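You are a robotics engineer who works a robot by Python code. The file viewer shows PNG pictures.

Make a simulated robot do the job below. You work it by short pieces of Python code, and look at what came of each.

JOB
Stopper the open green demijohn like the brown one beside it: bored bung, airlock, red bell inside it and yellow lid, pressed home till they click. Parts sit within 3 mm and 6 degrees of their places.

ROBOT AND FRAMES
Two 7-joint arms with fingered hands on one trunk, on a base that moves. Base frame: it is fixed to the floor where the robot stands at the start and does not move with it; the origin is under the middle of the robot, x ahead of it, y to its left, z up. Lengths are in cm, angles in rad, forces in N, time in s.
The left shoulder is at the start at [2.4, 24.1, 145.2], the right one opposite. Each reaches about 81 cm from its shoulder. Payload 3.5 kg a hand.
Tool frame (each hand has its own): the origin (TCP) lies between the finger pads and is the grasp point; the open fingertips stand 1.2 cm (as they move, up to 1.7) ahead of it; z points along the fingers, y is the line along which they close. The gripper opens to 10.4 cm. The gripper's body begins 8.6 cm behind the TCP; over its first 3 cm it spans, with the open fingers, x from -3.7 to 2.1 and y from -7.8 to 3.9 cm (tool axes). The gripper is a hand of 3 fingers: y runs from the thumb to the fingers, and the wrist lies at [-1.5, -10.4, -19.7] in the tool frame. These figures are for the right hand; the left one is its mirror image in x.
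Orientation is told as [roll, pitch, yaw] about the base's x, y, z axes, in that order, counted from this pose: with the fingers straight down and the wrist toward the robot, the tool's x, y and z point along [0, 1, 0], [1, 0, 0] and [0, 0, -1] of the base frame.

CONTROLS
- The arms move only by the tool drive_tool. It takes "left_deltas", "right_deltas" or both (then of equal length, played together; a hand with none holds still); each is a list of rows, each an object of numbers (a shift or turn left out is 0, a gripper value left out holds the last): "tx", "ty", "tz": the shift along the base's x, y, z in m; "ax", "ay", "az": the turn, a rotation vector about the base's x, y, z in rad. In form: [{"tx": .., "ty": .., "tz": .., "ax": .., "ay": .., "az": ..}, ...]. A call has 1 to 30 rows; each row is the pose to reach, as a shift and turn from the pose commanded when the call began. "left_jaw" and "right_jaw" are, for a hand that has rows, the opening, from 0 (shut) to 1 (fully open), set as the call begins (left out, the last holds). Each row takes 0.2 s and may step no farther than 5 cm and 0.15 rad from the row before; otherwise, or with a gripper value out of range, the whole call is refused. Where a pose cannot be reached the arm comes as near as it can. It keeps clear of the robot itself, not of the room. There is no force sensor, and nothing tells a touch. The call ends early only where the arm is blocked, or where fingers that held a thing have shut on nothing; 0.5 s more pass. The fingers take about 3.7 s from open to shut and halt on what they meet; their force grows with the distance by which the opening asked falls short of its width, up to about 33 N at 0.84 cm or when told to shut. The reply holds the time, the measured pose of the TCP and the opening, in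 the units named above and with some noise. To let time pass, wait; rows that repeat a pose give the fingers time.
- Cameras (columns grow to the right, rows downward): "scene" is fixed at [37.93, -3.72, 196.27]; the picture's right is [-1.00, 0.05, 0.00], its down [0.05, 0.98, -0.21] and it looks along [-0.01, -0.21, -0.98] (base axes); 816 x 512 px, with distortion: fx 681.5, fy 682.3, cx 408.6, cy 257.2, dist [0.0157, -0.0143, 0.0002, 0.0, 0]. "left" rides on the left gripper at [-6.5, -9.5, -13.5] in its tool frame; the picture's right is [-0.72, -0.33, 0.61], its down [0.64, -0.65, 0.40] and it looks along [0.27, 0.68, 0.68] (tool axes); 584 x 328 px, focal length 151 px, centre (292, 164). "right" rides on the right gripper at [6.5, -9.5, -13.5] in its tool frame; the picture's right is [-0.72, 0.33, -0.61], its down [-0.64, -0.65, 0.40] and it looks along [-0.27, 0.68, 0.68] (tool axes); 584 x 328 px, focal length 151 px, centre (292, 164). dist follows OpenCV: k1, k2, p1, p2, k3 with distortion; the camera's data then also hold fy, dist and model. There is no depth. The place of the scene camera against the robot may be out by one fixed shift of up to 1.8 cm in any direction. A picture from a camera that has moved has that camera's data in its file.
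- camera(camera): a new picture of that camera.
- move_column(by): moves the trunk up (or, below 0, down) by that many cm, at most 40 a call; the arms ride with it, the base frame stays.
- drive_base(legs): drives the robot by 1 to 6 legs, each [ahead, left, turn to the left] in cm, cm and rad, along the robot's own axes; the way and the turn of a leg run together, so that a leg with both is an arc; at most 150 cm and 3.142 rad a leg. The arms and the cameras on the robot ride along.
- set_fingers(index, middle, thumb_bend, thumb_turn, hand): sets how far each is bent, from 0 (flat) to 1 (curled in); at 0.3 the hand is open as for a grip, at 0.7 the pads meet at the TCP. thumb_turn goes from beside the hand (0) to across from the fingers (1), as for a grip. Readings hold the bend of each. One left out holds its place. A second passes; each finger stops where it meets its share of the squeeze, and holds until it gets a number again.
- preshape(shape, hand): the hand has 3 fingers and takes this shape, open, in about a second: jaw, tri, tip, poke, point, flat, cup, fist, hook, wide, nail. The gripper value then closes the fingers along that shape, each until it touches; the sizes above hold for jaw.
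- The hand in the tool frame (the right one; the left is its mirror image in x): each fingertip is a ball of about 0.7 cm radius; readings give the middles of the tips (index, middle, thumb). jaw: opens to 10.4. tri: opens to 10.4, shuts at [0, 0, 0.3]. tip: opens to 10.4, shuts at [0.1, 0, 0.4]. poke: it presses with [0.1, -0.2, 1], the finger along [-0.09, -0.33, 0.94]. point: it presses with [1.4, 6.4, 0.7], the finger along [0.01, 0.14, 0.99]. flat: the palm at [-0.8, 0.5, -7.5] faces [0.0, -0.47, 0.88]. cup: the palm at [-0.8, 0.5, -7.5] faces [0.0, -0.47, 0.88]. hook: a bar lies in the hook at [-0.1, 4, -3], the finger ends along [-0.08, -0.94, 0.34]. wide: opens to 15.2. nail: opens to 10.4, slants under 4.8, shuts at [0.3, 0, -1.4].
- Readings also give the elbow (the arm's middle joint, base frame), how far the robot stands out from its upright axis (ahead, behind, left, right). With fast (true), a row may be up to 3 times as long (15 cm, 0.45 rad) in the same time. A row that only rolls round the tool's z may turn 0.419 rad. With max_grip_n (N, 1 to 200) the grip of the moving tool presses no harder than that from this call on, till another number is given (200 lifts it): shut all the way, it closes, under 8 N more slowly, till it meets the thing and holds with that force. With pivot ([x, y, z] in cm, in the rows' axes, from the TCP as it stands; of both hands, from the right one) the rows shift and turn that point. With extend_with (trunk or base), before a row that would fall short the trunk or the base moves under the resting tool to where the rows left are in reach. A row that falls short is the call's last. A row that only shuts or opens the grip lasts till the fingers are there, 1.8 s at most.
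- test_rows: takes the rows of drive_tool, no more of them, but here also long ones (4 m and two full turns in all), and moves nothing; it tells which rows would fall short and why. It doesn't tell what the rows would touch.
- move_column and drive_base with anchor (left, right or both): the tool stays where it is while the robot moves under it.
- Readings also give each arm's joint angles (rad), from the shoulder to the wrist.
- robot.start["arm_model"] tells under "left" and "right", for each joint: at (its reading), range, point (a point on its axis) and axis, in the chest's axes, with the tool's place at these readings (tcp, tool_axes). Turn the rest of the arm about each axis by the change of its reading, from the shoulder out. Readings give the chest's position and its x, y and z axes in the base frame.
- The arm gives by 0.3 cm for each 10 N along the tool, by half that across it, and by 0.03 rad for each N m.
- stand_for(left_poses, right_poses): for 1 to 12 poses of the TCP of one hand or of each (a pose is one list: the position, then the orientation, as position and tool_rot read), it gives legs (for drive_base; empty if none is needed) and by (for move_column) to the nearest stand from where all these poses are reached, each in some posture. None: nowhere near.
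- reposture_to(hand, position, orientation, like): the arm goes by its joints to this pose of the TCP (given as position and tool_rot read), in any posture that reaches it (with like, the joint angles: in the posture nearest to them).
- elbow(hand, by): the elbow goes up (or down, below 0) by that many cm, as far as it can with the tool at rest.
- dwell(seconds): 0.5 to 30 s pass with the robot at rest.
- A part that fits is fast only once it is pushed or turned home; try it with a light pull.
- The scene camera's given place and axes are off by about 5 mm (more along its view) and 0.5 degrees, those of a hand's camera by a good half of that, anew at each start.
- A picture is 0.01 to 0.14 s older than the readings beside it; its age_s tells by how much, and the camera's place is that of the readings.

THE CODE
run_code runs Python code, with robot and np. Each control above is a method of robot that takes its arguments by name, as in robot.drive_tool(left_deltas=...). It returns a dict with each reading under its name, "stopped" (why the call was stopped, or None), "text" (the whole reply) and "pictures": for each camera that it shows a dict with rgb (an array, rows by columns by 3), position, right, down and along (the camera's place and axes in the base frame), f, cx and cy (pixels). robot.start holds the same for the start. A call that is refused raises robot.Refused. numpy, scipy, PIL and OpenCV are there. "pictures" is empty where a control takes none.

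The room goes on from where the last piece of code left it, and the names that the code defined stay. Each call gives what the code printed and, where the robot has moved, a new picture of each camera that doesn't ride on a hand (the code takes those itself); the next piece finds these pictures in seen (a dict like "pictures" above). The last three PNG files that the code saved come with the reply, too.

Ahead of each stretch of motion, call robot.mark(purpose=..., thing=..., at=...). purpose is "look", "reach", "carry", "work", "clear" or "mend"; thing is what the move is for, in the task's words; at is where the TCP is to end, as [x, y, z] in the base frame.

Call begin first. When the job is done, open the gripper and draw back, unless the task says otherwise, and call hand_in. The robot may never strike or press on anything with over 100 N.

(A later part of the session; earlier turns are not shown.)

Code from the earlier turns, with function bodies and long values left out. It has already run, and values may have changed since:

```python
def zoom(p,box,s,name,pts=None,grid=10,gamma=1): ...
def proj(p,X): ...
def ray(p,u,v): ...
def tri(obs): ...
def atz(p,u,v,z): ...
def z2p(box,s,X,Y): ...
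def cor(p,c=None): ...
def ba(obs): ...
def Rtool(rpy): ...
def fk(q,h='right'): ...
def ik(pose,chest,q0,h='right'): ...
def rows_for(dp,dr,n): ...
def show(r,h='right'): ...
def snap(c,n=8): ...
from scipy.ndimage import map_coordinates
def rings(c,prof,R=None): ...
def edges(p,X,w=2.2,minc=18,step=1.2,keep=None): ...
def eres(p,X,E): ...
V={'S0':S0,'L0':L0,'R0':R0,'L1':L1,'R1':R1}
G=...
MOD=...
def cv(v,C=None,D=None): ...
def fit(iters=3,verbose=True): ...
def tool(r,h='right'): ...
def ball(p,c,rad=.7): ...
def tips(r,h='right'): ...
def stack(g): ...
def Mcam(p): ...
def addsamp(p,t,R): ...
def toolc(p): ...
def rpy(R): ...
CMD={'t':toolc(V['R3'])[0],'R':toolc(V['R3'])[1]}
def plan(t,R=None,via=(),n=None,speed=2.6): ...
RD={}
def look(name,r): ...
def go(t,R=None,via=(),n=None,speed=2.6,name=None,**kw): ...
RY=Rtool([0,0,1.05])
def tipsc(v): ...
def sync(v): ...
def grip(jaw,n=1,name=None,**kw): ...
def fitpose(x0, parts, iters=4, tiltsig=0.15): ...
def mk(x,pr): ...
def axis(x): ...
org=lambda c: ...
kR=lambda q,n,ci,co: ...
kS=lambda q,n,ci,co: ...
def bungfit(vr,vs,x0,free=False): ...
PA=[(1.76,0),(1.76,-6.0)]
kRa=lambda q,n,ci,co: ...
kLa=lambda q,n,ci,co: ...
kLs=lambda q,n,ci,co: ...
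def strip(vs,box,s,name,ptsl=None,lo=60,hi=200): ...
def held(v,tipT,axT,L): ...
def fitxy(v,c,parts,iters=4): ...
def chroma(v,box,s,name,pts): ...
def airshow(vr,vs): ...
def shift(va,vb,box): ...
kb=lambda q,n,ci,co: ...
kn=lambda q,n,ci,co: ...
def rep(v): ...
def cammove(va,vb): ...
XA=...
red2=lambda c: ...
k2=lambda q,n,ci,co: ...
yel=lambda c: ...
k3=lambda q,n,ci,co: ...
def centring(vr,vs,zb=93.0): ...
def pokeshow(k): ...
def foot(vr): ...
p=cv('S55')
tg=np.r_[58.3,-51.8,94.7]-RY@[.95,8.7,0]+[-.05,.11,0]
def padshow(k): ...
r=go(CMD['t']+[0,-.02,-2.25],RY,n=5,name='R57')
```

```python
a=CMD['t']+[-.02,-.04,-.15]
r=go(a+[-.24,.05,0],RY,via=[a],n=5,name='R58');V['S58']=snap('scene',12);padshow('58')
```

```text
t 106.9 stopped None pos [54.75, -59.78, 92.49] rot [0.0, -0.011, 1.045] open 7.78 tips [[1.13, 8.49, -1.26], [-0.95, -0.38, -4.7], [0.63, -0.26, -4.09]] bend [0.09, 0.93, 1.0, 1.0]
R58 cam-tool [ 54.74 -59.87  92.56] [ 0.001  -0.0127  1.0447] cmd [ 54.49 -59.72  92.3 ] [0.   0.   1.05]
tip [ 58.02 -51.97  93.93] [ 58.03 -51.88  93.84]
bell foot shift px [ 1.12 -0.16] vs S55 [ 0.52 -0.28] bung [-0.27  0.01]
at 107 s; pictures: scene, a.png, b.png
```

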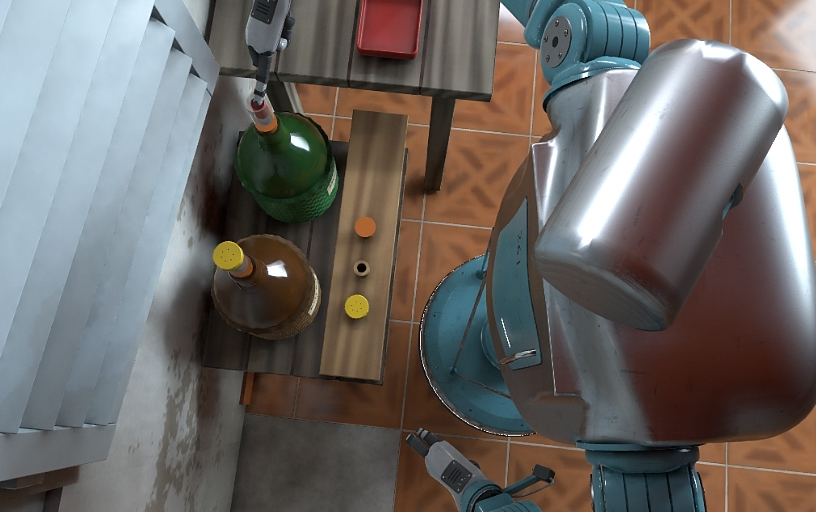

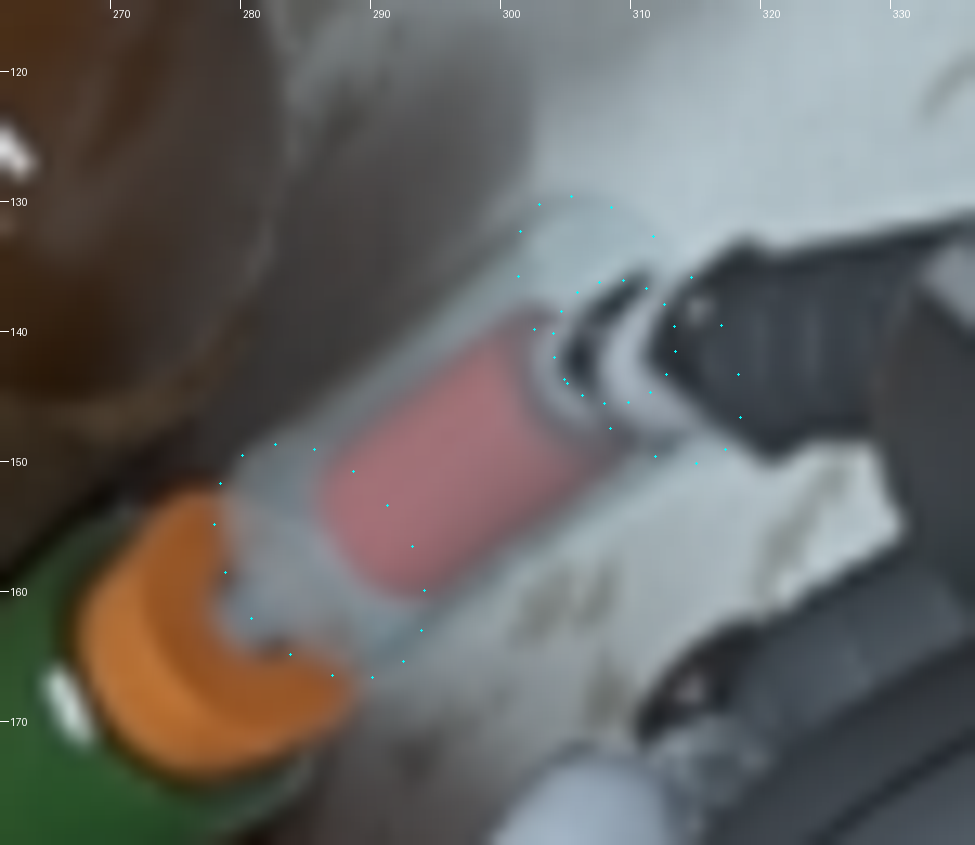

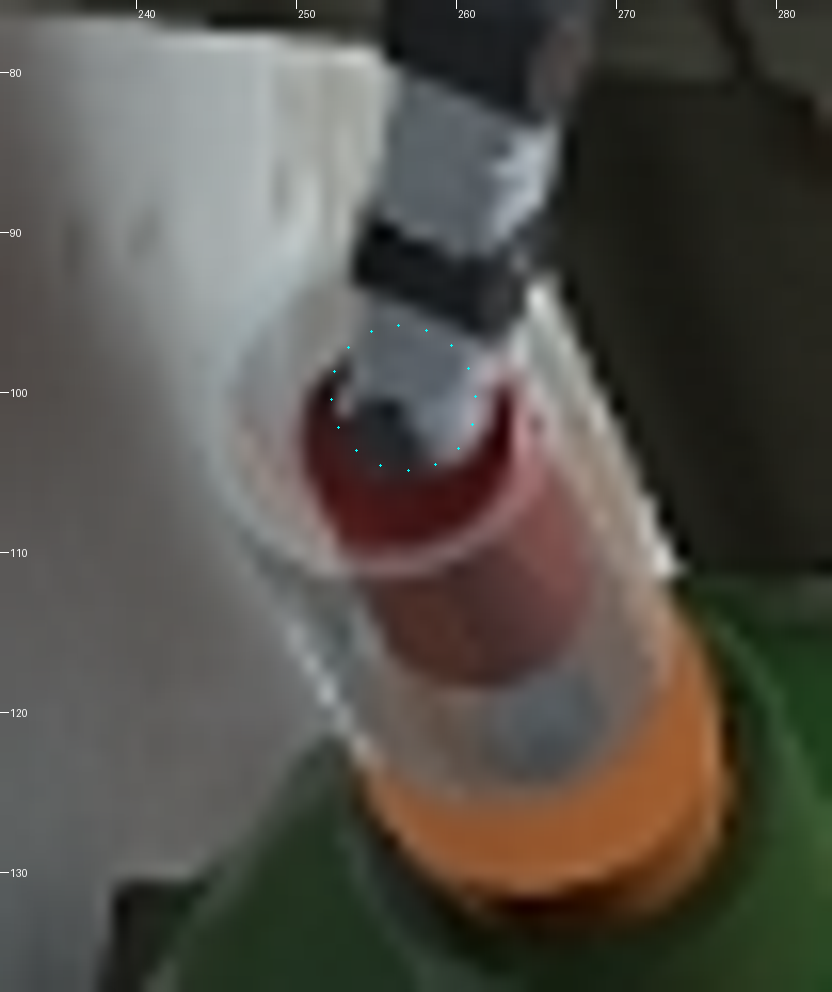

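```python
robot.mark(purpose='clear',thing='red bell',at=[54.7,-59.6,95.5])
a=CMD['t']+[.13,.08,.1]
rows=[dict(tx=.0007,ty=.0004,tz=.0004),dict(tx=.0013,ty=.0008,tz=.0012),dict(tx=.0013,ty=.0008,tz=.004),dict(tx=.0013,ty=.0008,tz=.014),dict(tx=.0013,ty=.0008,tz=.027),dict(tx=.0013,ty=.0008,tz=.033)]
r=robot.drive_tool(right_deltas=rows);CMD['t']=CMD['t']+[.13,.08,3.3];show(r);look('R59',r);V['S59']=snap('scene',16);V['R59']=snap('right',16)
centring('R55','S55');centring('R59','S59')
X=np.vstack([rings([58.2,-51.84,0],[(1.14,93.0),(1.14,89.47)]),mk(XA+[0,-.04,0,0,0],PA)])
strip(['R55','R59'],(252,128,312,182),12,'a.png',[proj(cv(v),X)[::4] for v in ['R55','R59']],lo=30,hi=210)
strip(['S55','S59'],(238,85,280,135),17,'b.png',[proj(cv('S47'),X)[::4]]*2,lo=20,hi=220)
```

```text
t 108.7 stopped None pos [54.71, -59.66, 95.51] rot [0.002, -0.003, 1.048] open 7.78 tips [[0.91, 8.48, -1.32], [-0.95, -0.38, -4.7], [0.63, -0.26, -4.09]] bend [0.11, 0.93, 1.0, 1.0]
R59 cam-tool [ 54.83 -59.66  95.56] [ 0.0016 -0.0023  1.0487] cmd [ 54.62 -59.64  95.6 ] [0.   0.   1.05]
R55 bell top [ 58.12 -51.9 ] whole [ 58.27 -51.97] cup base [ 58.08 -51.68] cup [ 58.11 -51.77]
S55 bell top [ 58.44 -51.93] whole [ 58.44 -51.88] cup base [ 58.2  -51.97] cup [ 58.22 -51.9 ]
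R59 bell top [ 58.31 -51.65] whole [ 58.45 -51.75] cup base [ 58.26 -51.6 ] cup [ 58.31 -51.7 ]
S59 bell top [ 58.4  -51.75] whole [ 58.39 -51.72] cup base [ 58.22 -51.95] cup [ 58.17 -51.97]
at 109 s; pictures: scene, a.png, b.png
```

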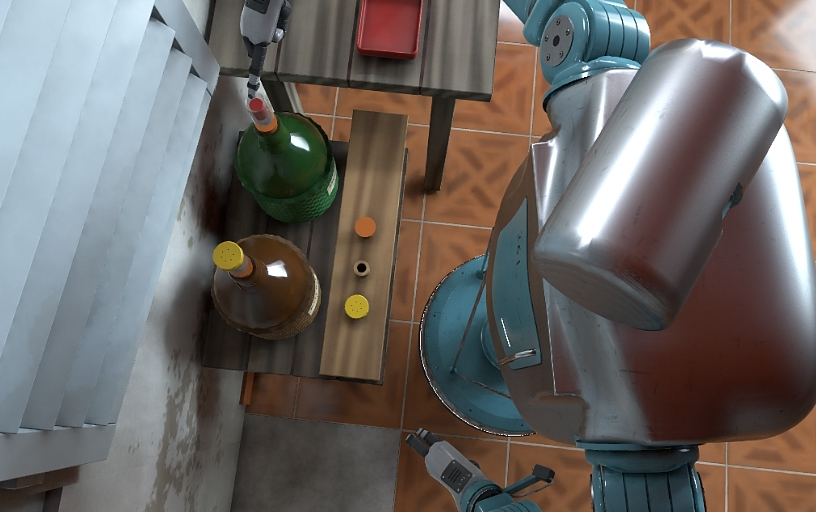

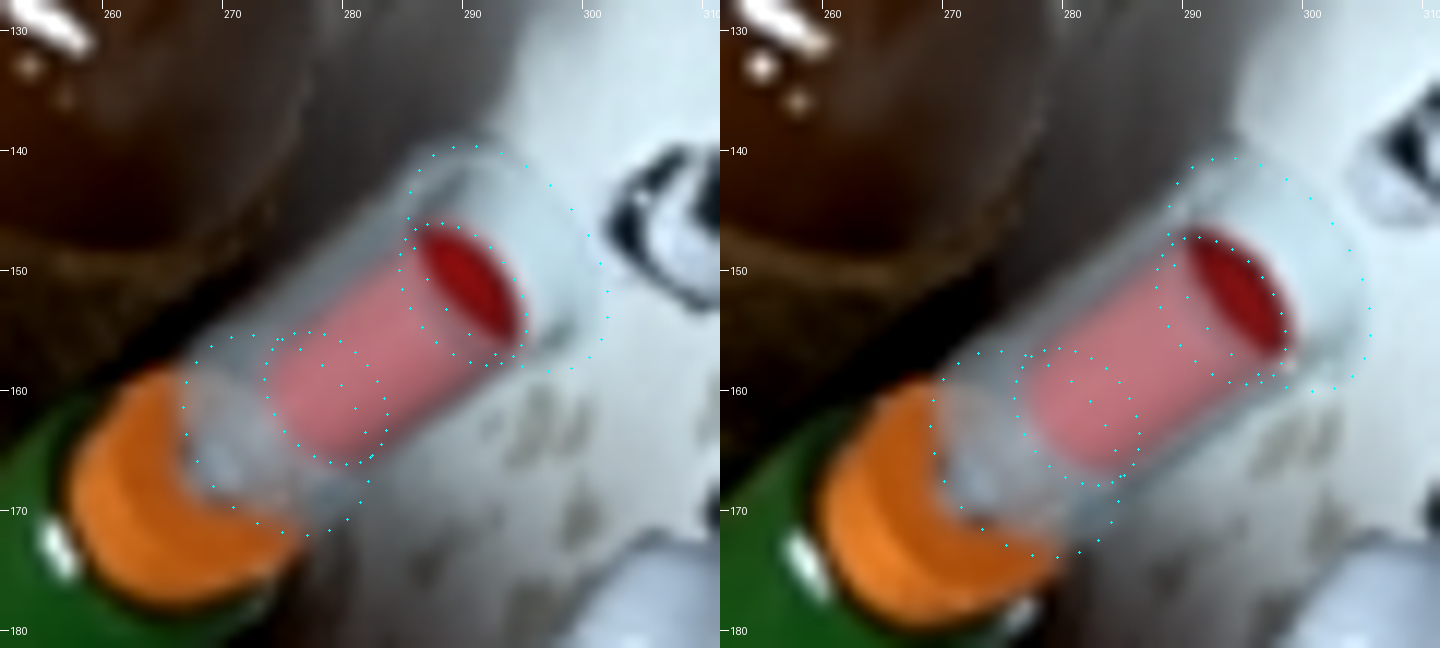

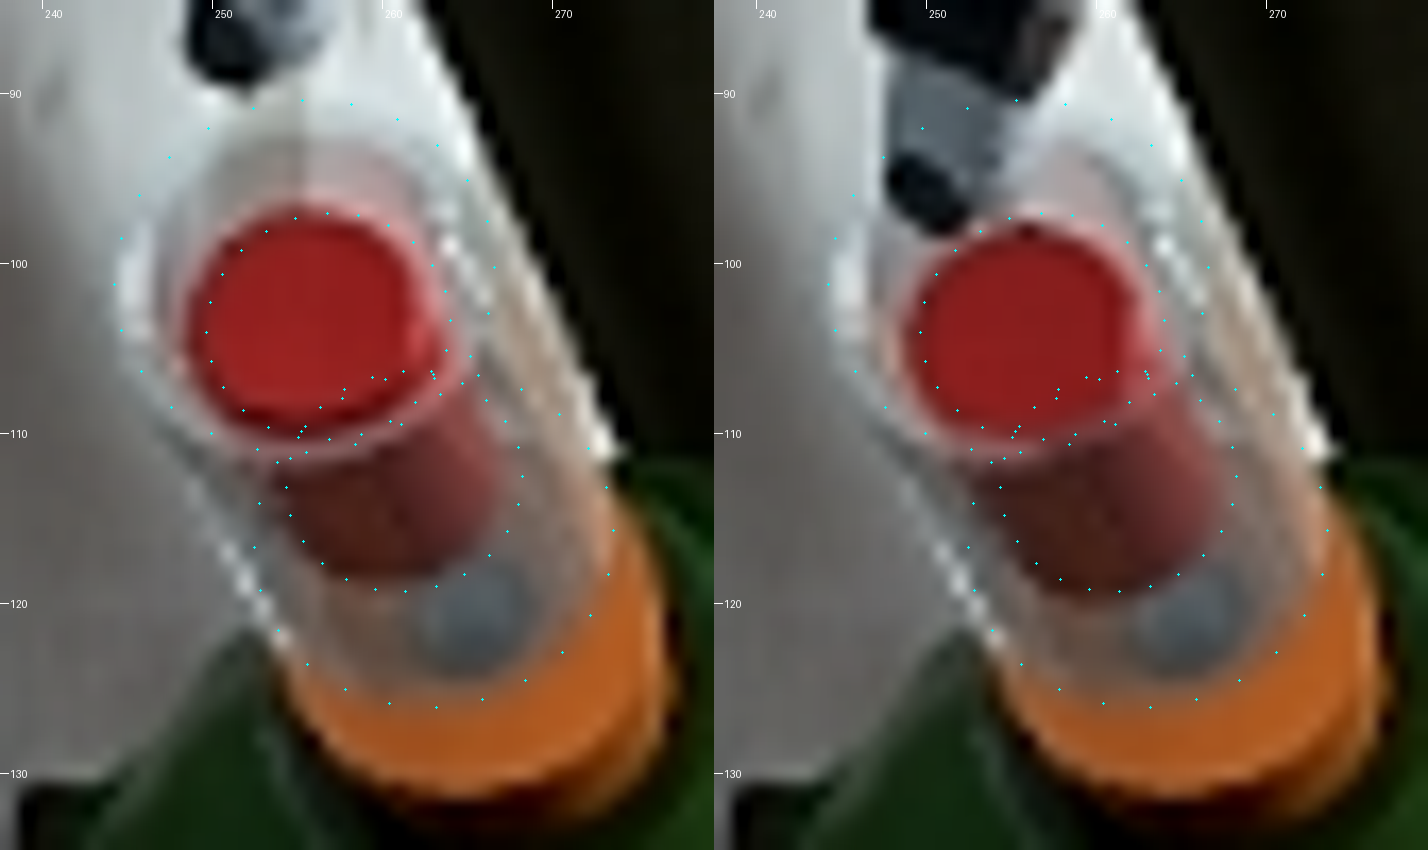

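```python
robot.mark(purpose='mend',thing='red bell',at=[54.5,-59.8,92.4])
def path(P,**kw):
    rows=[dict(zip(['tx','ty','tz'],map(float,(np.array(q)-CMD['t'])/100))) for q in P]
    r=robot.drive_tool(right_deltas=rows,**kw);CMD['t']=np.array(P[-1],float);show(r);return r
r=path([[54.7,-59.66,95.1],[54.76,-59.68,94.0],[54.76,-59.68,93.0],[54.76,-59.68,92.55],[54.75,-59.69,92.38],[54.62,-59.73,92.37],[54.47,-59.77,92.37]])
look('R60',r);V['S60']=snap('scene',16)
r=path([[54.47,-59.77,92.5],[54.47,-59.77,92.9],[54.47,-59.77,94.0],[54.47,-59.77,95.3],[54.47,-59.77,96.2],[54.47,-59.77,96.6]])
look('R61',r);V['S61']=snap('scene',16);V['R61']=snap('right',16)
centring('R61','S61')
strip(['R60','R61'],(252,128,322,182),10,'a.png',[proj(cv(v),X)[::4] for v in ['R60','R61']],lo=30,hi=210)
strip(['S60','S61'],(238,85,280,135),17,'b.png',[proj(cv('S47'),X)[::4]]*2,lo=20,hi=220)
```

```text
t 110.6 stopped None pos [54.78, -59.81, 92.47] rot [0.001, -0.013, 1.044] open 7.79 tips [[0.99, 8.56, -1.32], [-0.95, -0.38, -4.7], [0.63, -0.26, -4.09]] bend [0.1, 0.93, 1.0, 1.0]
R60 cam-tool [ 54.71 -59.78  92.36] [ 0.001  -0.0108  1.0464] cmd [ 54.47 -59.77  92.37] [0.   0.   1.05]
t 112.3 stopped None pos [54.61, -59.85, 96.58] rot [0.001, -0.001, 1.046] open 7.79 tips [[0.85, 8.53, -1.25], [-0.95, -0.38, -4.7], [0.63, -0.26, -4.09]] bend [0.1, 0.93, 1.0, 1.0]
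R61 cam-tool [ 54.63 -59.77  96.68] [ 0.0013 -0.003   1.049 ] cmd [ 54.47 -59.77  96.6 ] [0.   0.   1.05]
R61 bell top [ 58.  -51.9] whole [ 58.14 -51.96] cup base [ 58.25 -51.62] cup [ 58.28 -51.66]
S61 bell top [ 58.11 -52.02] whole [ 58.09 -51.98] cup base [ 58.26 -51.93] cup [ 58.24 -51.85]
at 112 s; pictures: scene, a.png, b.png
```

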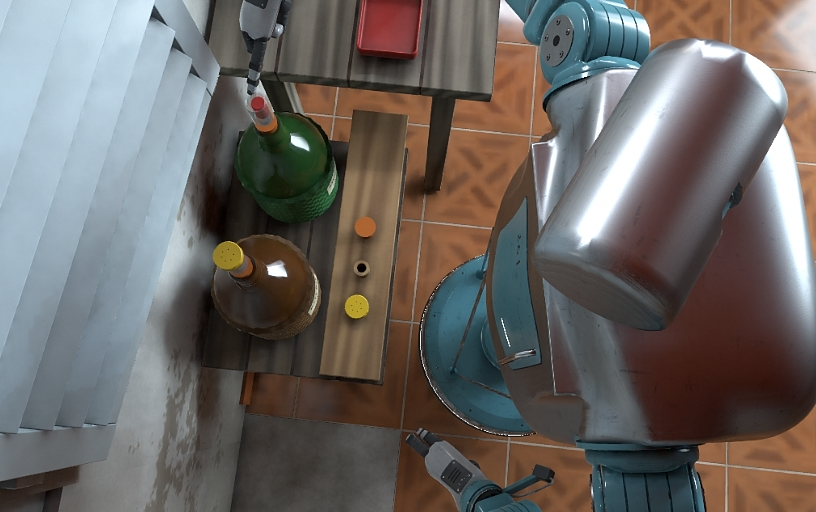

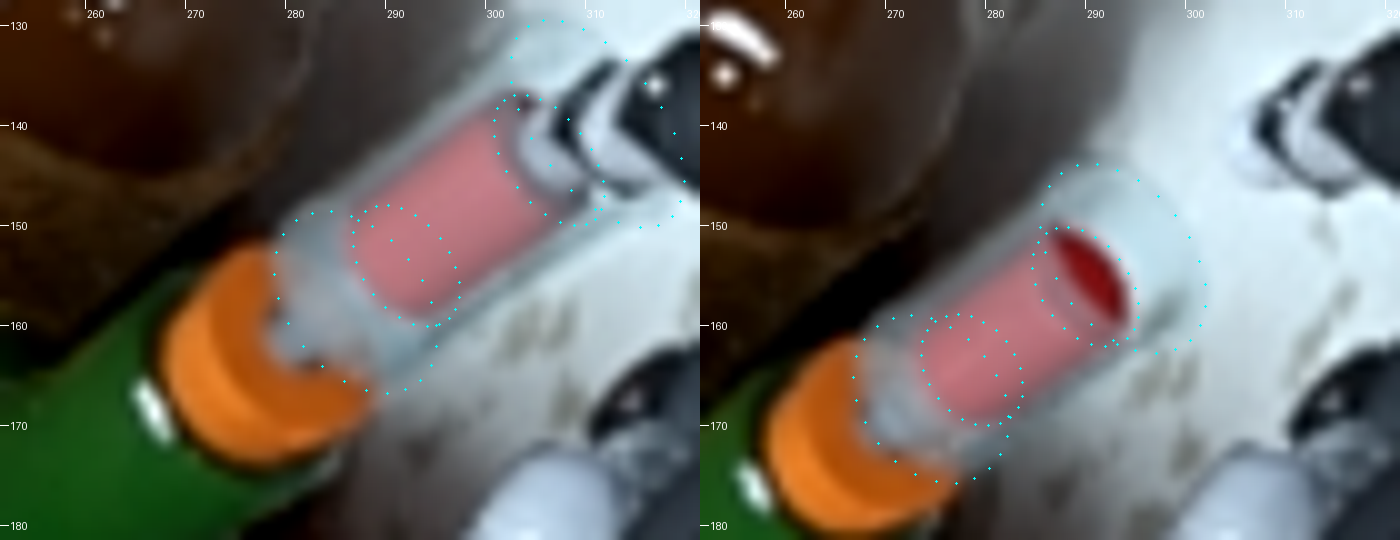

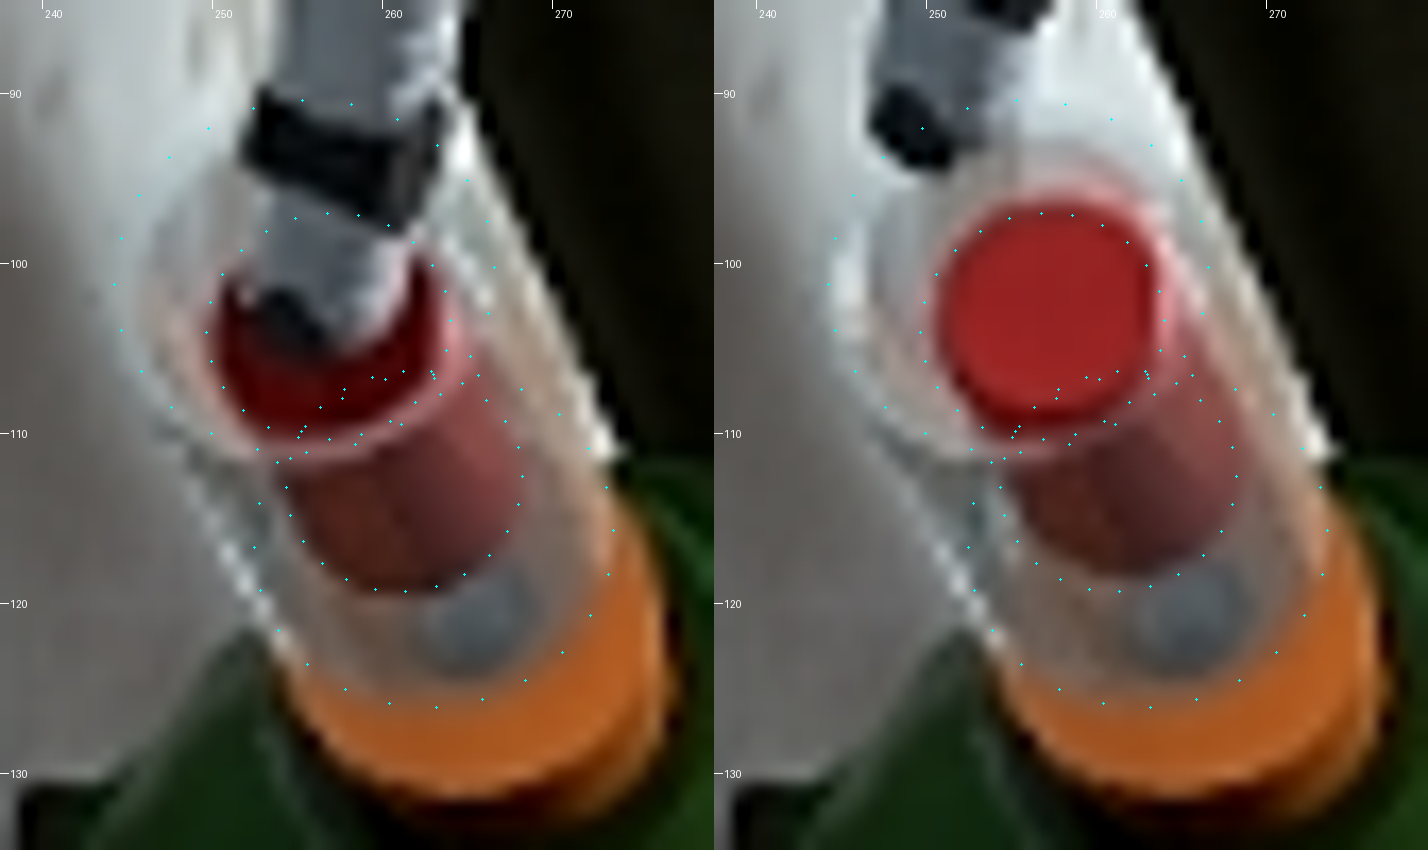

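```python
def side(v,c,prof,chan):
    # sideways offset of a round part's centre line, from its two side edges
    p=cv(v);c=np.array(c,float);d=(c-p['position'])[:2];d/=np.linalg.norm(d);n=np.array([-d[1],d[0],0]);a=p['rgb'].astype(float);img=chan(a);out=[]
    for rad,dz in prof:
        s=np.linspace(-rad-.55,rad+.55,161);uv=proj(p,c+[0,0,dz]+s[:,None]*n);g=map_coordinates(img,[uv[:,1],uv[:,0]],order=3)
        gr=np.gradient(g);e=[]
        for sg,m in((1,s<-rad+.6),(-1,s>rad-.6)):
            w=np.clip(sg*gr*m,0,None);w=np.clip(w-.4*w.max(),0,None);e.append((w*s).sum()/w.sum())
        out.append([(e[0]+e[1])/2,(e[1]-e[0])/2])
    return n[:2].round(2),np.array(out).mean(0).round(3),np.array(out)[:,0].round(2)
rg=lambda a:a[...,0]-a[...,1]
for v in ['R55','R59','R61','S55','S59','S61']:
    print(v,'bell',side(v,[58.2,-51.84,93.05],[(1.14,z) for z in(-1.8,-2.3,-2.8,-3.3)],rg),'bung',side(v,[58.2,-51.84,86.3],[(1.9,0),(1.87,-.25)],rg)[1:])
for v in ['R55','R61','R1']:print(v,'brown bell',side(v,[G['ox'],G['oy'],93.05],[(1.14,z) for z in(-2.8,-3.3)],rg),'bung',side(v,[G['ox'],G['oy'],86.25],[(1.9,0),(1.87,-.25)],rg)[1:])
```

```text
R55 bell (array([-0.7 ,  0.72]), array([-0.04,  1.06]), array([-0.03, -0.03, -0.05, -0.05])) bung (array([0.21, 1.97]), array([0.21, 0.21]))
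R59 bell (array([-0.68,  0.74]), array([0.027, 1.042]), array([0.03, 0.02, 0.04, 0.02])) bung (array([0.124, 1.923]), array([0.13, 0.12]))
R61 bell (array([-0.68,  0.74]), array([0.058, 1.069]), array([0.06, 0.06, 0.06, 0.05])) bung (array([0.139, 1.959]), array([0.14, 0.14]))
S55 bell (array([0.92, 0.4 ]), array([0.115, 1.097]), array([0.04, 0.15, 0.13, 0.13])) bung (array([0.034, 1.966]), array([0.03, 0.04]))
S59 bell (array([0.92, 0.4 ]), array([0.13 , 1.082]), array([0.05, 0.14, 0.17, 0.16])) bung (array([0.043, 1.965]), array([0.05, 0.04]))
S61 bell (array([0.92, 0.4 ]), array([-0.211,  1.158]), array([-0.22, -0.2 , -0.21, -0.21])) bung (array([0.041, 1.958]), array([0.04, 0.04]))
R55 brown bell (array([-0.9 ,  0.43]), array([0.231, 1.043]), array([0.23, 0.23])) bung (array([0.198, 1.796]), array([0.19, 0.2 ]))
R61 brown bell (array([-0.9 ,  0.44]), array([0.144, 1.028]), array([0.15, 0.13])) bung (array([0.103, 1.785]), array([0.09, 0.11]))
R1 brown bell (array([-0.49,  0.87]), array([-0.053,  1.083]), array([-0.05, -0.05])) bung (array([-0.05 ,  1.826]), array([-0.05, -0.05]))
at 112 s; pictures: none, as the robot has not moved
```

```python
robot.mark(purpose='mend',thing='red bell',at=[54.65,-59.65,92.4])
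b0=np.array([54.55,-59.88]);dr=np.array([.12,.25])
r=path([np.r_[b0,96.0],np.r_[b0,94.6],np.r_[b0,93.3],np.r_[b0,92.6],np.r_[b0,92.41],np.r_[b0+dr/2,92.4],np.r_[b0+dr,92.4]])
look('R62',r);V['S62']=snap('scene',16);V['R62']=snap('right',16)
def belloff(k):
    A=[];b=[]
    for v,bias in(('R'+k,0),('S'+k,.04)):
        n,o,_=side(v,[58.2,-51.84,93.05],[(1.14,z) for z in(-2.3,-2.8,-3.3)],rg);_,o2,_=side(v,[58.2,-51.84,86.3],[(1.9,0),(1.87,-.25)],rg);A.append(n);b.append(o[0]-o2[0]+bias)
    x=np.linalg.solve(A,b);print(k,'bell off',x.round(2),round(float(np.linalg.norm(x)),2))
for k in ['55','58','59','60','61','62']:belloff(k)
strip(['S61','S62'],(238,85,280,135),17,'b.png',[proj(cv('S47'),X)[::4]]*2,lo=20,hi=220)
```

```text
t 113.9 stopped None pos [54.79, -59.71, 92.57] rot [0.001, -0.003, 1.046] open 7.81 tips [[1.02, 8.49, -1.28], [-0.95, -0.38, -4.7], [0.63, -0.26, -4.09]] bend [0.1, 0.93, 1.0, 1.0]
R62 cam-tool [ 54.92 -59.63  92.59] [ 0.0016 -0.0061  1.0493] cmd [ 54.67 -59.63  92.4 ] [0.   0.   1.05]
55 bell off [ 0.22 -0.14] 0.26
58 bell off [-0.04 -0.2 ] 0.2
59 bell off [0.16 0.02] 0.16
60 bell off [-0.02 -0.03] 0.04
61 bell off [-0.13 -0.23] 0.26
62 bell off [ 0.02 -0.06] 0.06
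at 114 s; pictures: scene, b.png
```

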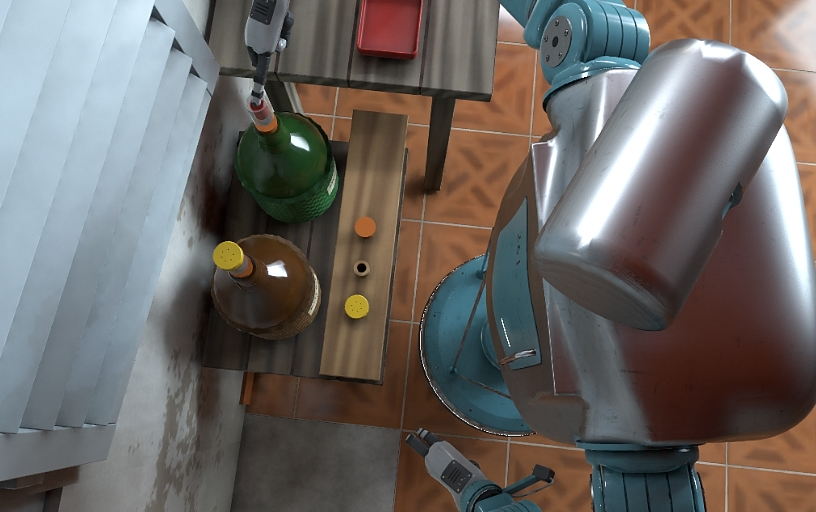

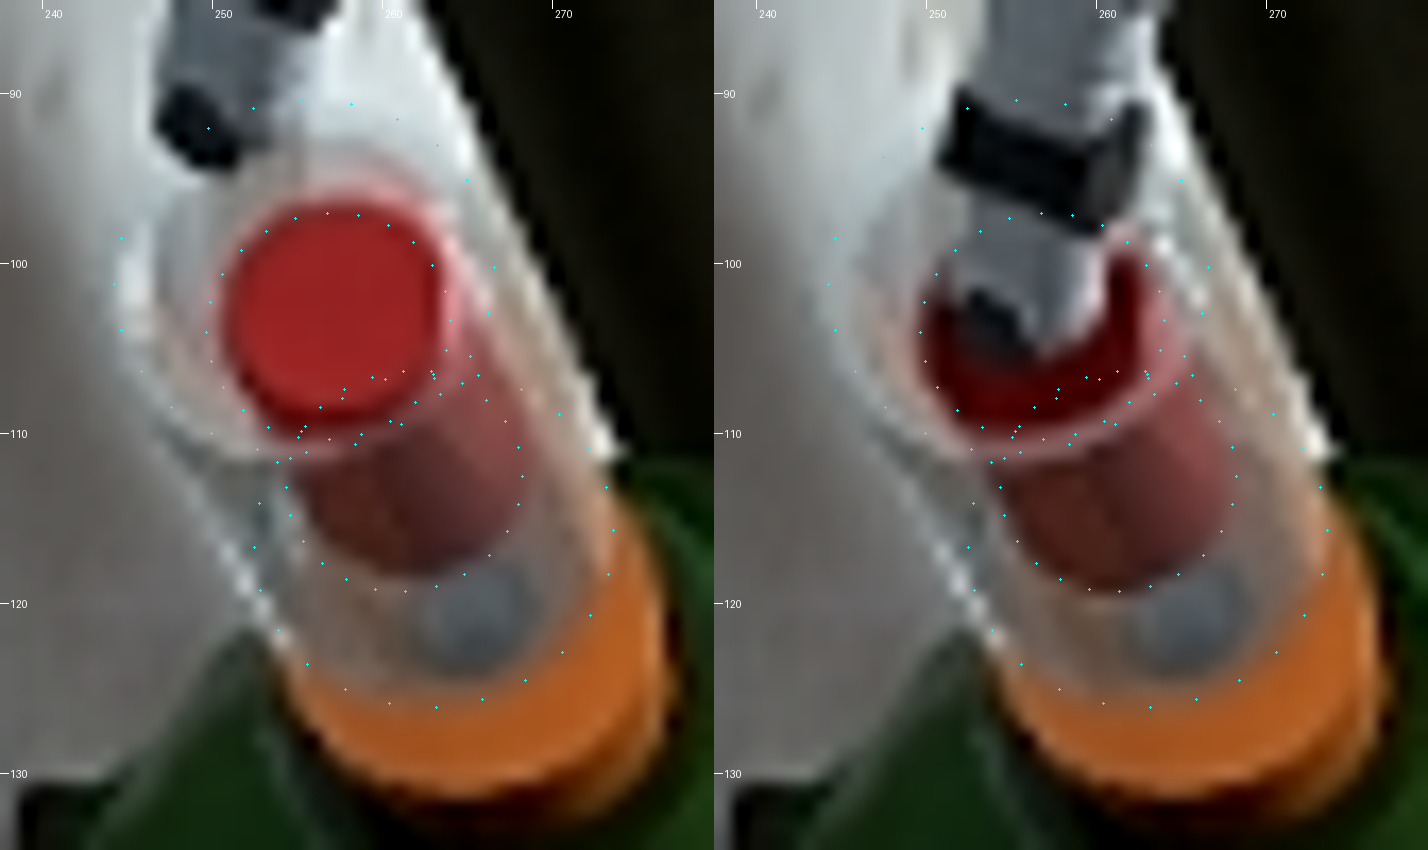

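```python
robot.mark(purpose='clear',thing='red bell',at=[54.7,-59.6,96.6])
b1=CMD['t'][:2]+[0,.04]
r=path([np.r_[b1,z] for z in(92.8,93.9,95.3,96.2,96.6)])
look('R63',r);V['S63']=snap('scene',16);V['R63']=snap('right',16);belloff('63');centring('R63','S63')
strip(['S62','S63'],(238,85,280,135),17,'b.png',[proj(cv('S47'),X)[::4]]*2,lo=20,hi=220)
```

```text
t 115.3 stopped None pos [54.9, -59.59, 96.85] rot [0.001, 0.0, 1.046] open 7.82 tips [[1.02, 8.49, -1.28], [-0.95, -0.38, -4.7], [0.63, -0.26, -4.09]] bend [0.09, 0.93, 1.0, 1.0]
R63 cam-tool [ 54.8  -59.68  96.69] [ 0.0017 -0.0042  1.0474] cmd [ 54.67 -59.59  96.6 ] [0.   0.   1.05]
63 bell off [-0.01 -0.03] 0.03
R63 bell top [ 58.02 -51.72] whole [ 58.19 -51.79] cup base [ 58.14 -51.67] cup [ 58.2  -51.73]
S63 bell top [ 58.24 -51.76] whole [ 58.23 -51.74] cup base [ 58.22 -51.94] cup [ 58.2  -51.93]
at 115 s; pictures: scene, b.png
```

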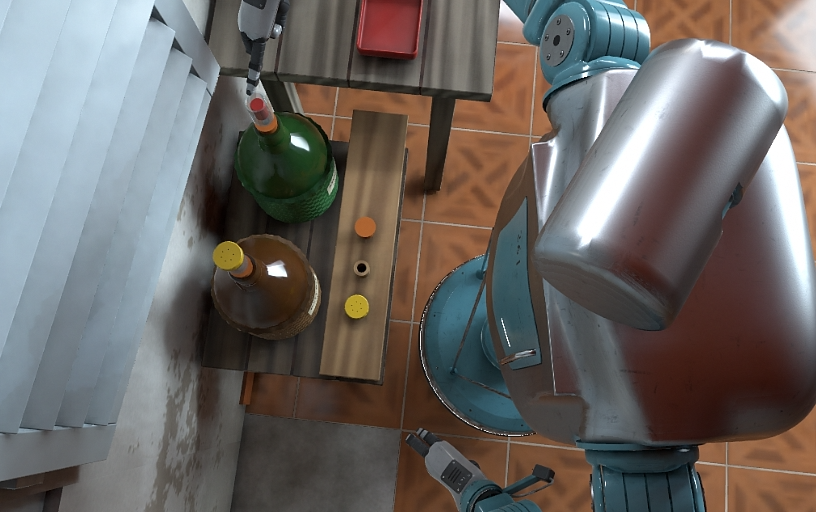

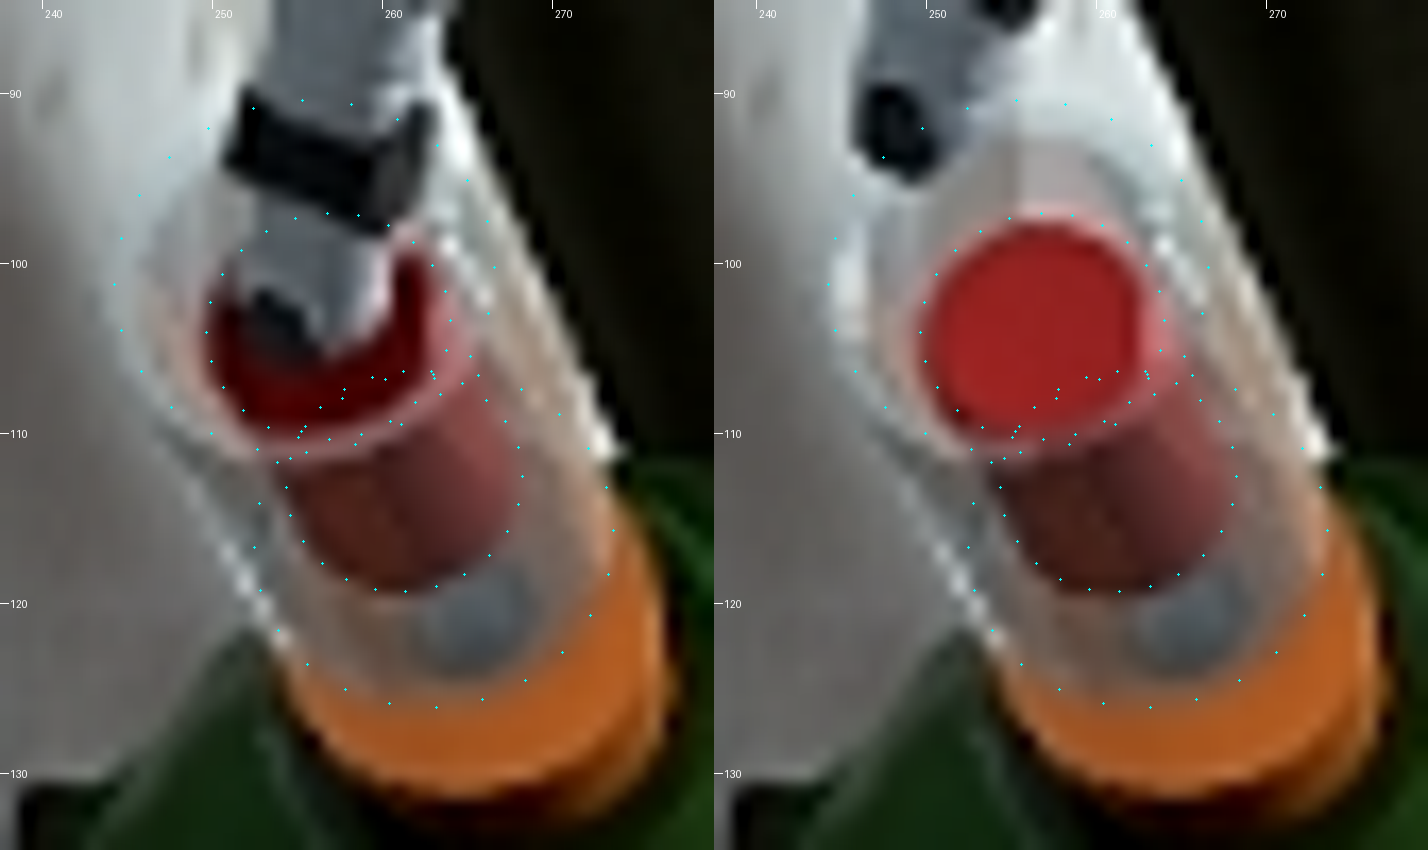

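```python
OFF=np.array([-.2,-.1,0])
tg=np.array([G['lx'],G['ly'],72.15])-RY@OFF-[.13,0,0]
robot.mark(purpose='reach',thing='yellow lid',at=tg.round(1).tolist())
r=robot.preshape(shape='jaw',hand='right');show(r)
via=[np.array([47,-53,97.5]),np.array([44.6,-25,87])]
tx=robot.test_rows(right_deltas=plan(tg+[0,0,4],RY,via)[0])['text'];print(tx[:30])
if tx.startswith('every'):
    r=go(tg+[0,0,4],RY,via,name='R64',right_jaw=0.58);V['L64']=snap('left',12);V['S64']=snap('scene',16)
    PL=[(G['lr'],0),(G['lr'],-G['lh'])]
    c=fitxy('R64',[G['lx'],G['ly'],G['zs']+G['lh']],[(PL,2.2,lambda q,n,ci,co:yel(ci) and not yel(co) and co[2]<co[0]*.85)]);print(c,RY.T@(c-toolc(V['R64'])[0]))
    p=cv('R64');zoom(p,(235,150,325,240),10,'a.png',pts=np.vstack([proj(p,ball(p,q)) for q in tipsc('R64')]+[proj(p,MOD['lid'](G))[::4]]))
    p=cv('L64');zoom(p,(260,40,340,120),12,'b.png',pts=np.vstack([proj(p,ball(p,q)) for q in tipsc('R64')]+[proj(p,MOD['lid'](G))[::4]]),gamma=.7)
```

```text
t 116.2 stopped None pos [54.91, -59.57, 96.83] rot [0.001, -0.001, 1.046] open 9.39 tips [[0.54, 5.86, 0.24], [-1.08, 5.16, 0.56], [-0.01, -5.61, 0.28]] bend [0.3, 0.36, 0.34, 0.98]
every row is in reach
right fi
t 121.0 stopped None pos [44.79, -21.2, 76.15] rot [0.0, 0.001, 1.047] open 6.02 tips [[0.7, 3.68, 0.36], [-1.13, 3.71, 0.45], [0.01, -3.72, 0.3]] bend [0.47, 0.47, 0.47, 1.0]
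R64 cam-tool [ 44.83 -21.04  76.17] [-0.0024 -0.0001  1.0469] cmd [ 44.63 -21.22  76.15] [0.   0.   1.05]
[ 45.07493468 -21.37282198  71.97509957] [-0.38110008 -0.16771156  4.19102351]
at 121 s; pictures: scene, a.png, b.png
```

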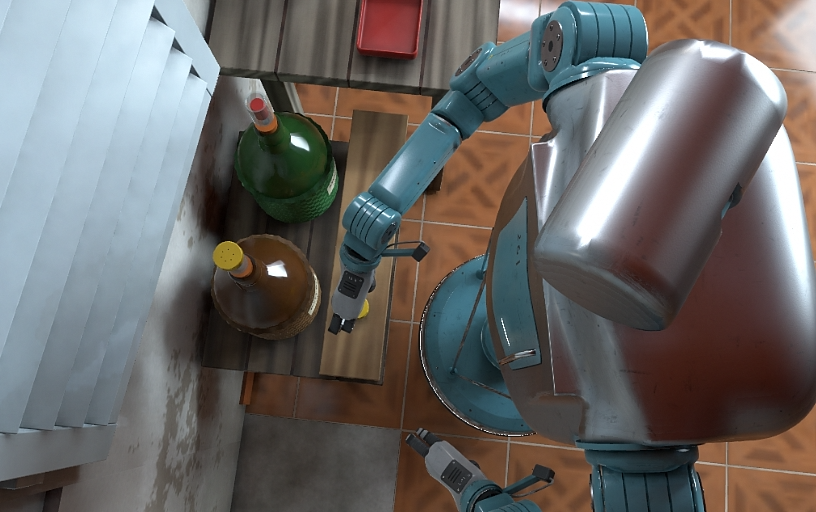

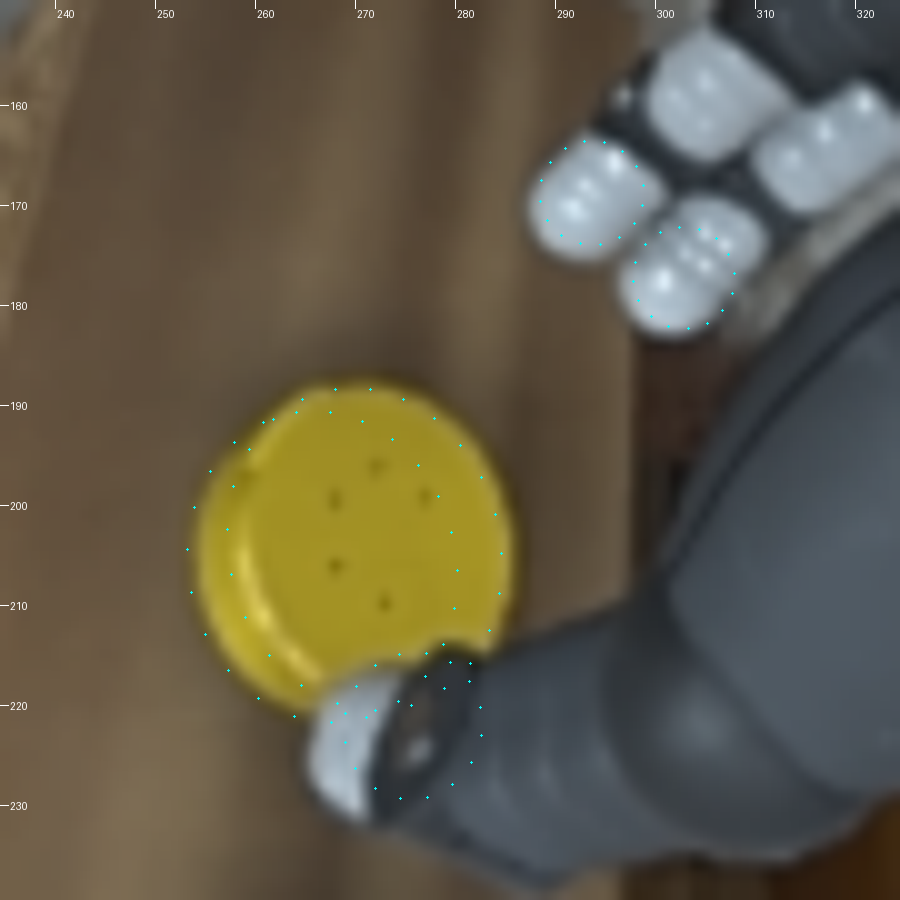

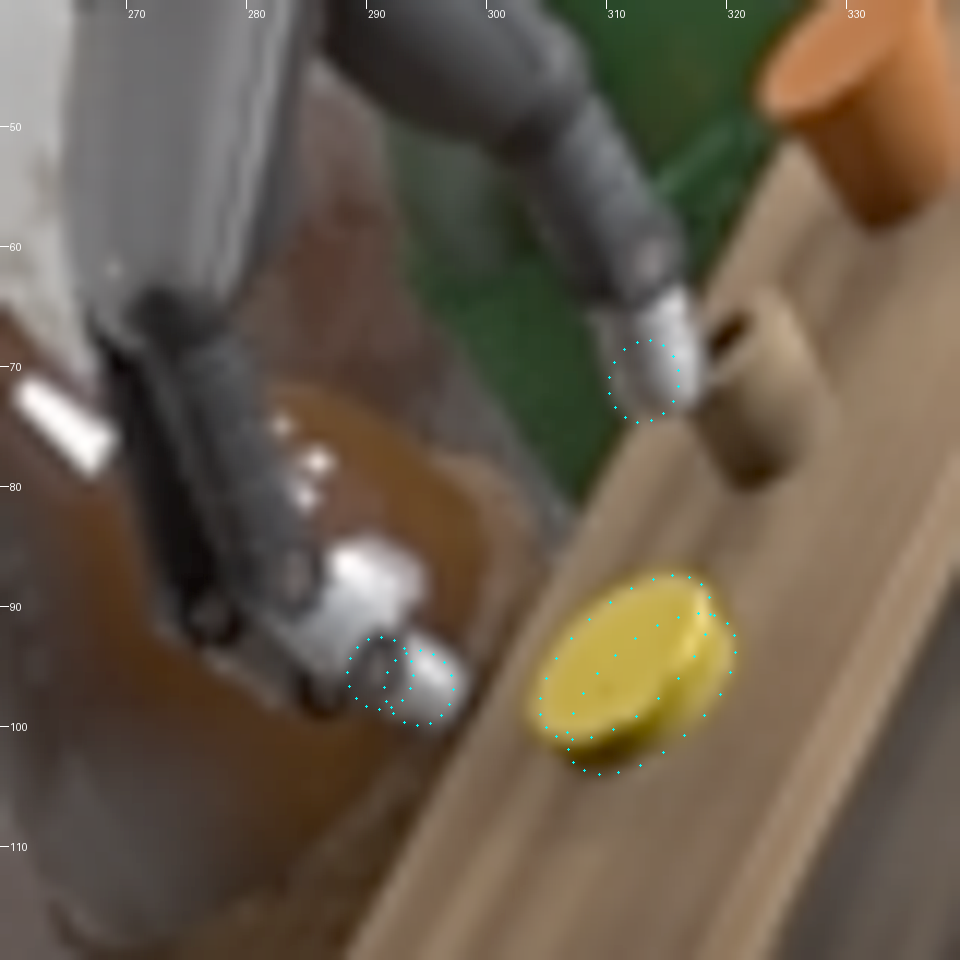

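```python
tg=np.r_[CMD['t'][:2]+[.05,-.15],72.17]
r=go(tg,RY,n=6,name='R65',right_jaw=0.52);V['L65']=snap('left',12)
ky=lambda q,n,ci,co:yel(ci) and not yel(co) and co[2]<co[0]*.85
c=fitxy('R65',[G['lx'],G['ly'],G['zs']+G['lh']],[(PL,2.2,ky)]);print(c,RY.T@(c-toolc(V['R65'])[0]))
def lidshow(k):
    p=cv('R'+k);zoom(p,(245,150,325,230),11,'a.png',pts=np.vstack([proj(p,ball(p,q)) for q in tipsc('R'+k)]+[proj(p,MOD['lid'](G))[::4]]))
    p=cv('L'+k);zoom(p,(275,55,345,125),13,'b.png',pts=np.vstack([proj(p,ball(p,q)) for q in tipsc('R'+k)]+[proj(p,MOD['lid'](G))[::4]]),gamma=.7)
lidshow('65')
```

```text
t 122.5 stopped None pos [44.7, -21.38, 72.28] rot [0.0, 0.001, 1.047] open 5.39 tips [[0.58, 3.37, 0.43], [-1.1, 3.42, 0.41], [0.05, -3.48, 0.28]] bend [0.49, 0.49, 0.5, 1.0]
R65 cam-tool [ 44.72 -21.48  72.13] [-0.0013 -0.0005  1.0484] cmd [ 44.68 -21.37  72.17] [0.   0.   1.05]
[ 44.89433874 -21.53466419  71.97509957] [-0.18023068  0.03727007  0.15016973]
at 122 s; pictures: scene, a.png, b.png
```

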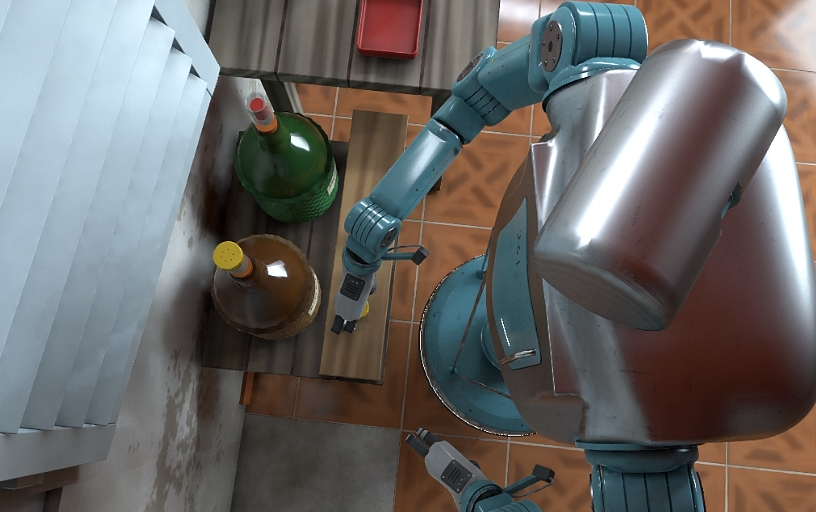

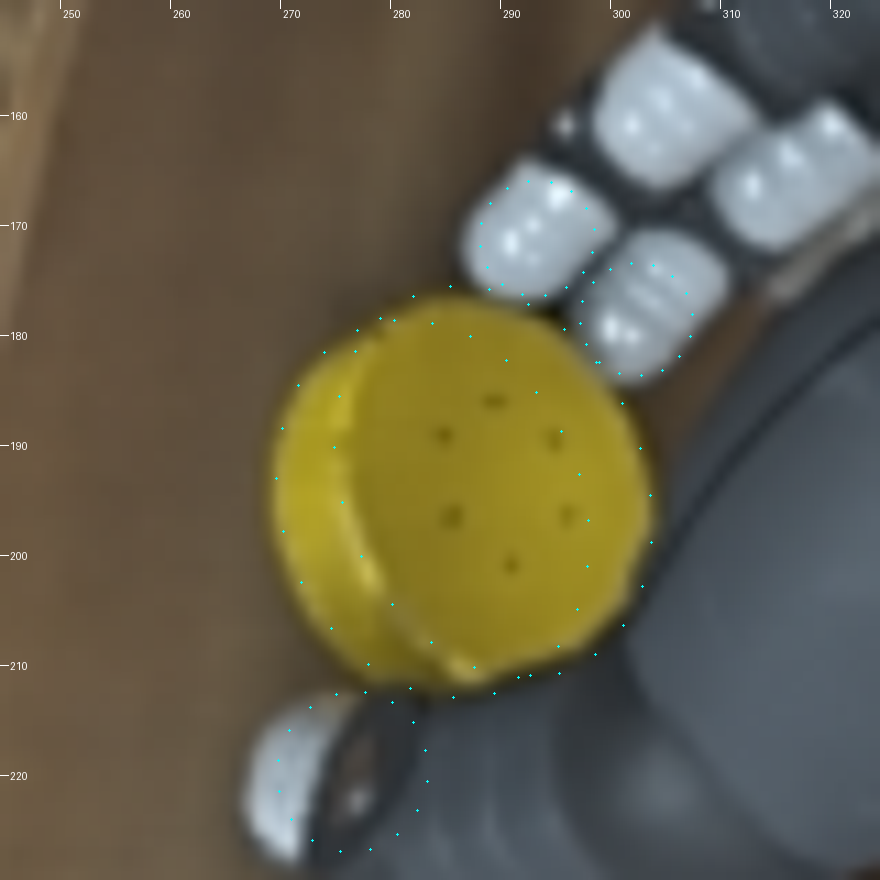

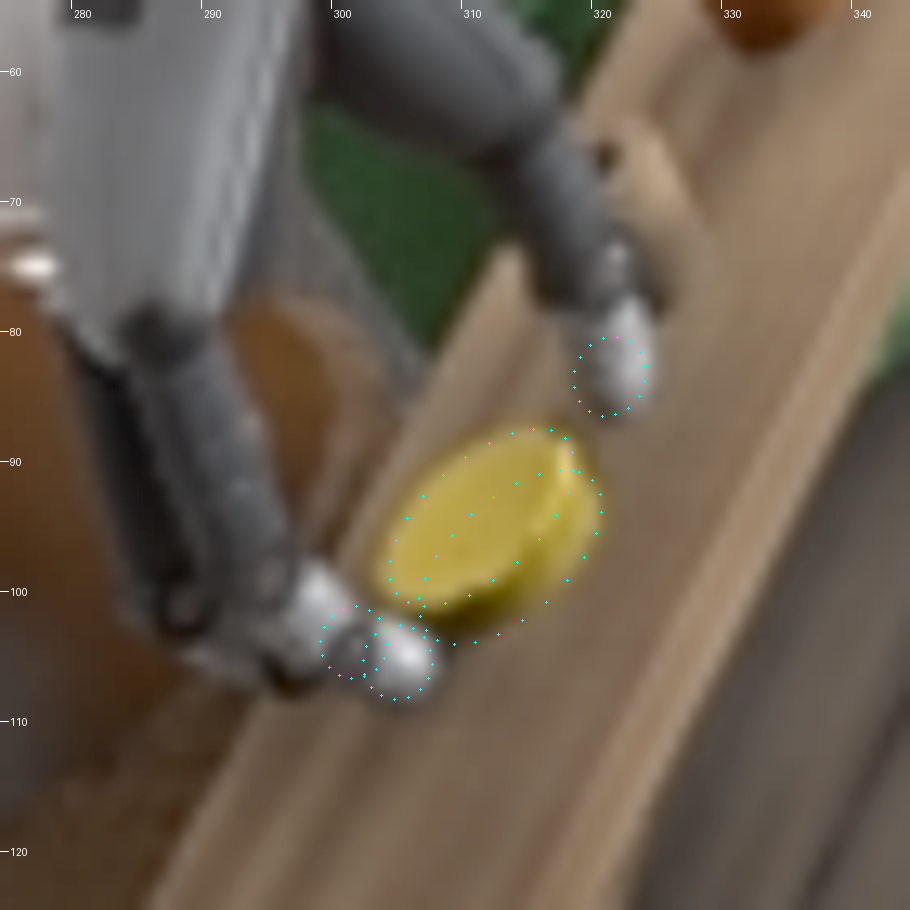

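```python
q=CMD['t']+[0,.03,-.13]
r=path([q]*5,right_jaw=0,max_grip_n=10);look('R66',r);V['L66']=snap('left',12);lidshow('66')
```

```text
t 123.9 stopped None pos [44.73, -21.36, 72.29] rot [0.002, 0.001, 1.047] open 3.67 tips [[0.56, 2.3, 0.41], [-1.04, 2.35, 0.41], [-0.04, -2.98, 0.34]] bend [0.58, 0.58, 0.54, 1.0]
R66 cam-tool [ 44.75 -21.46  72.14] [-0.001  -0.0005  1.0478] cmd [ 44.68 -21.34  72.04] [0.   0.   1.05]
at 124 s; pictures: scene, a.png, b.png
```

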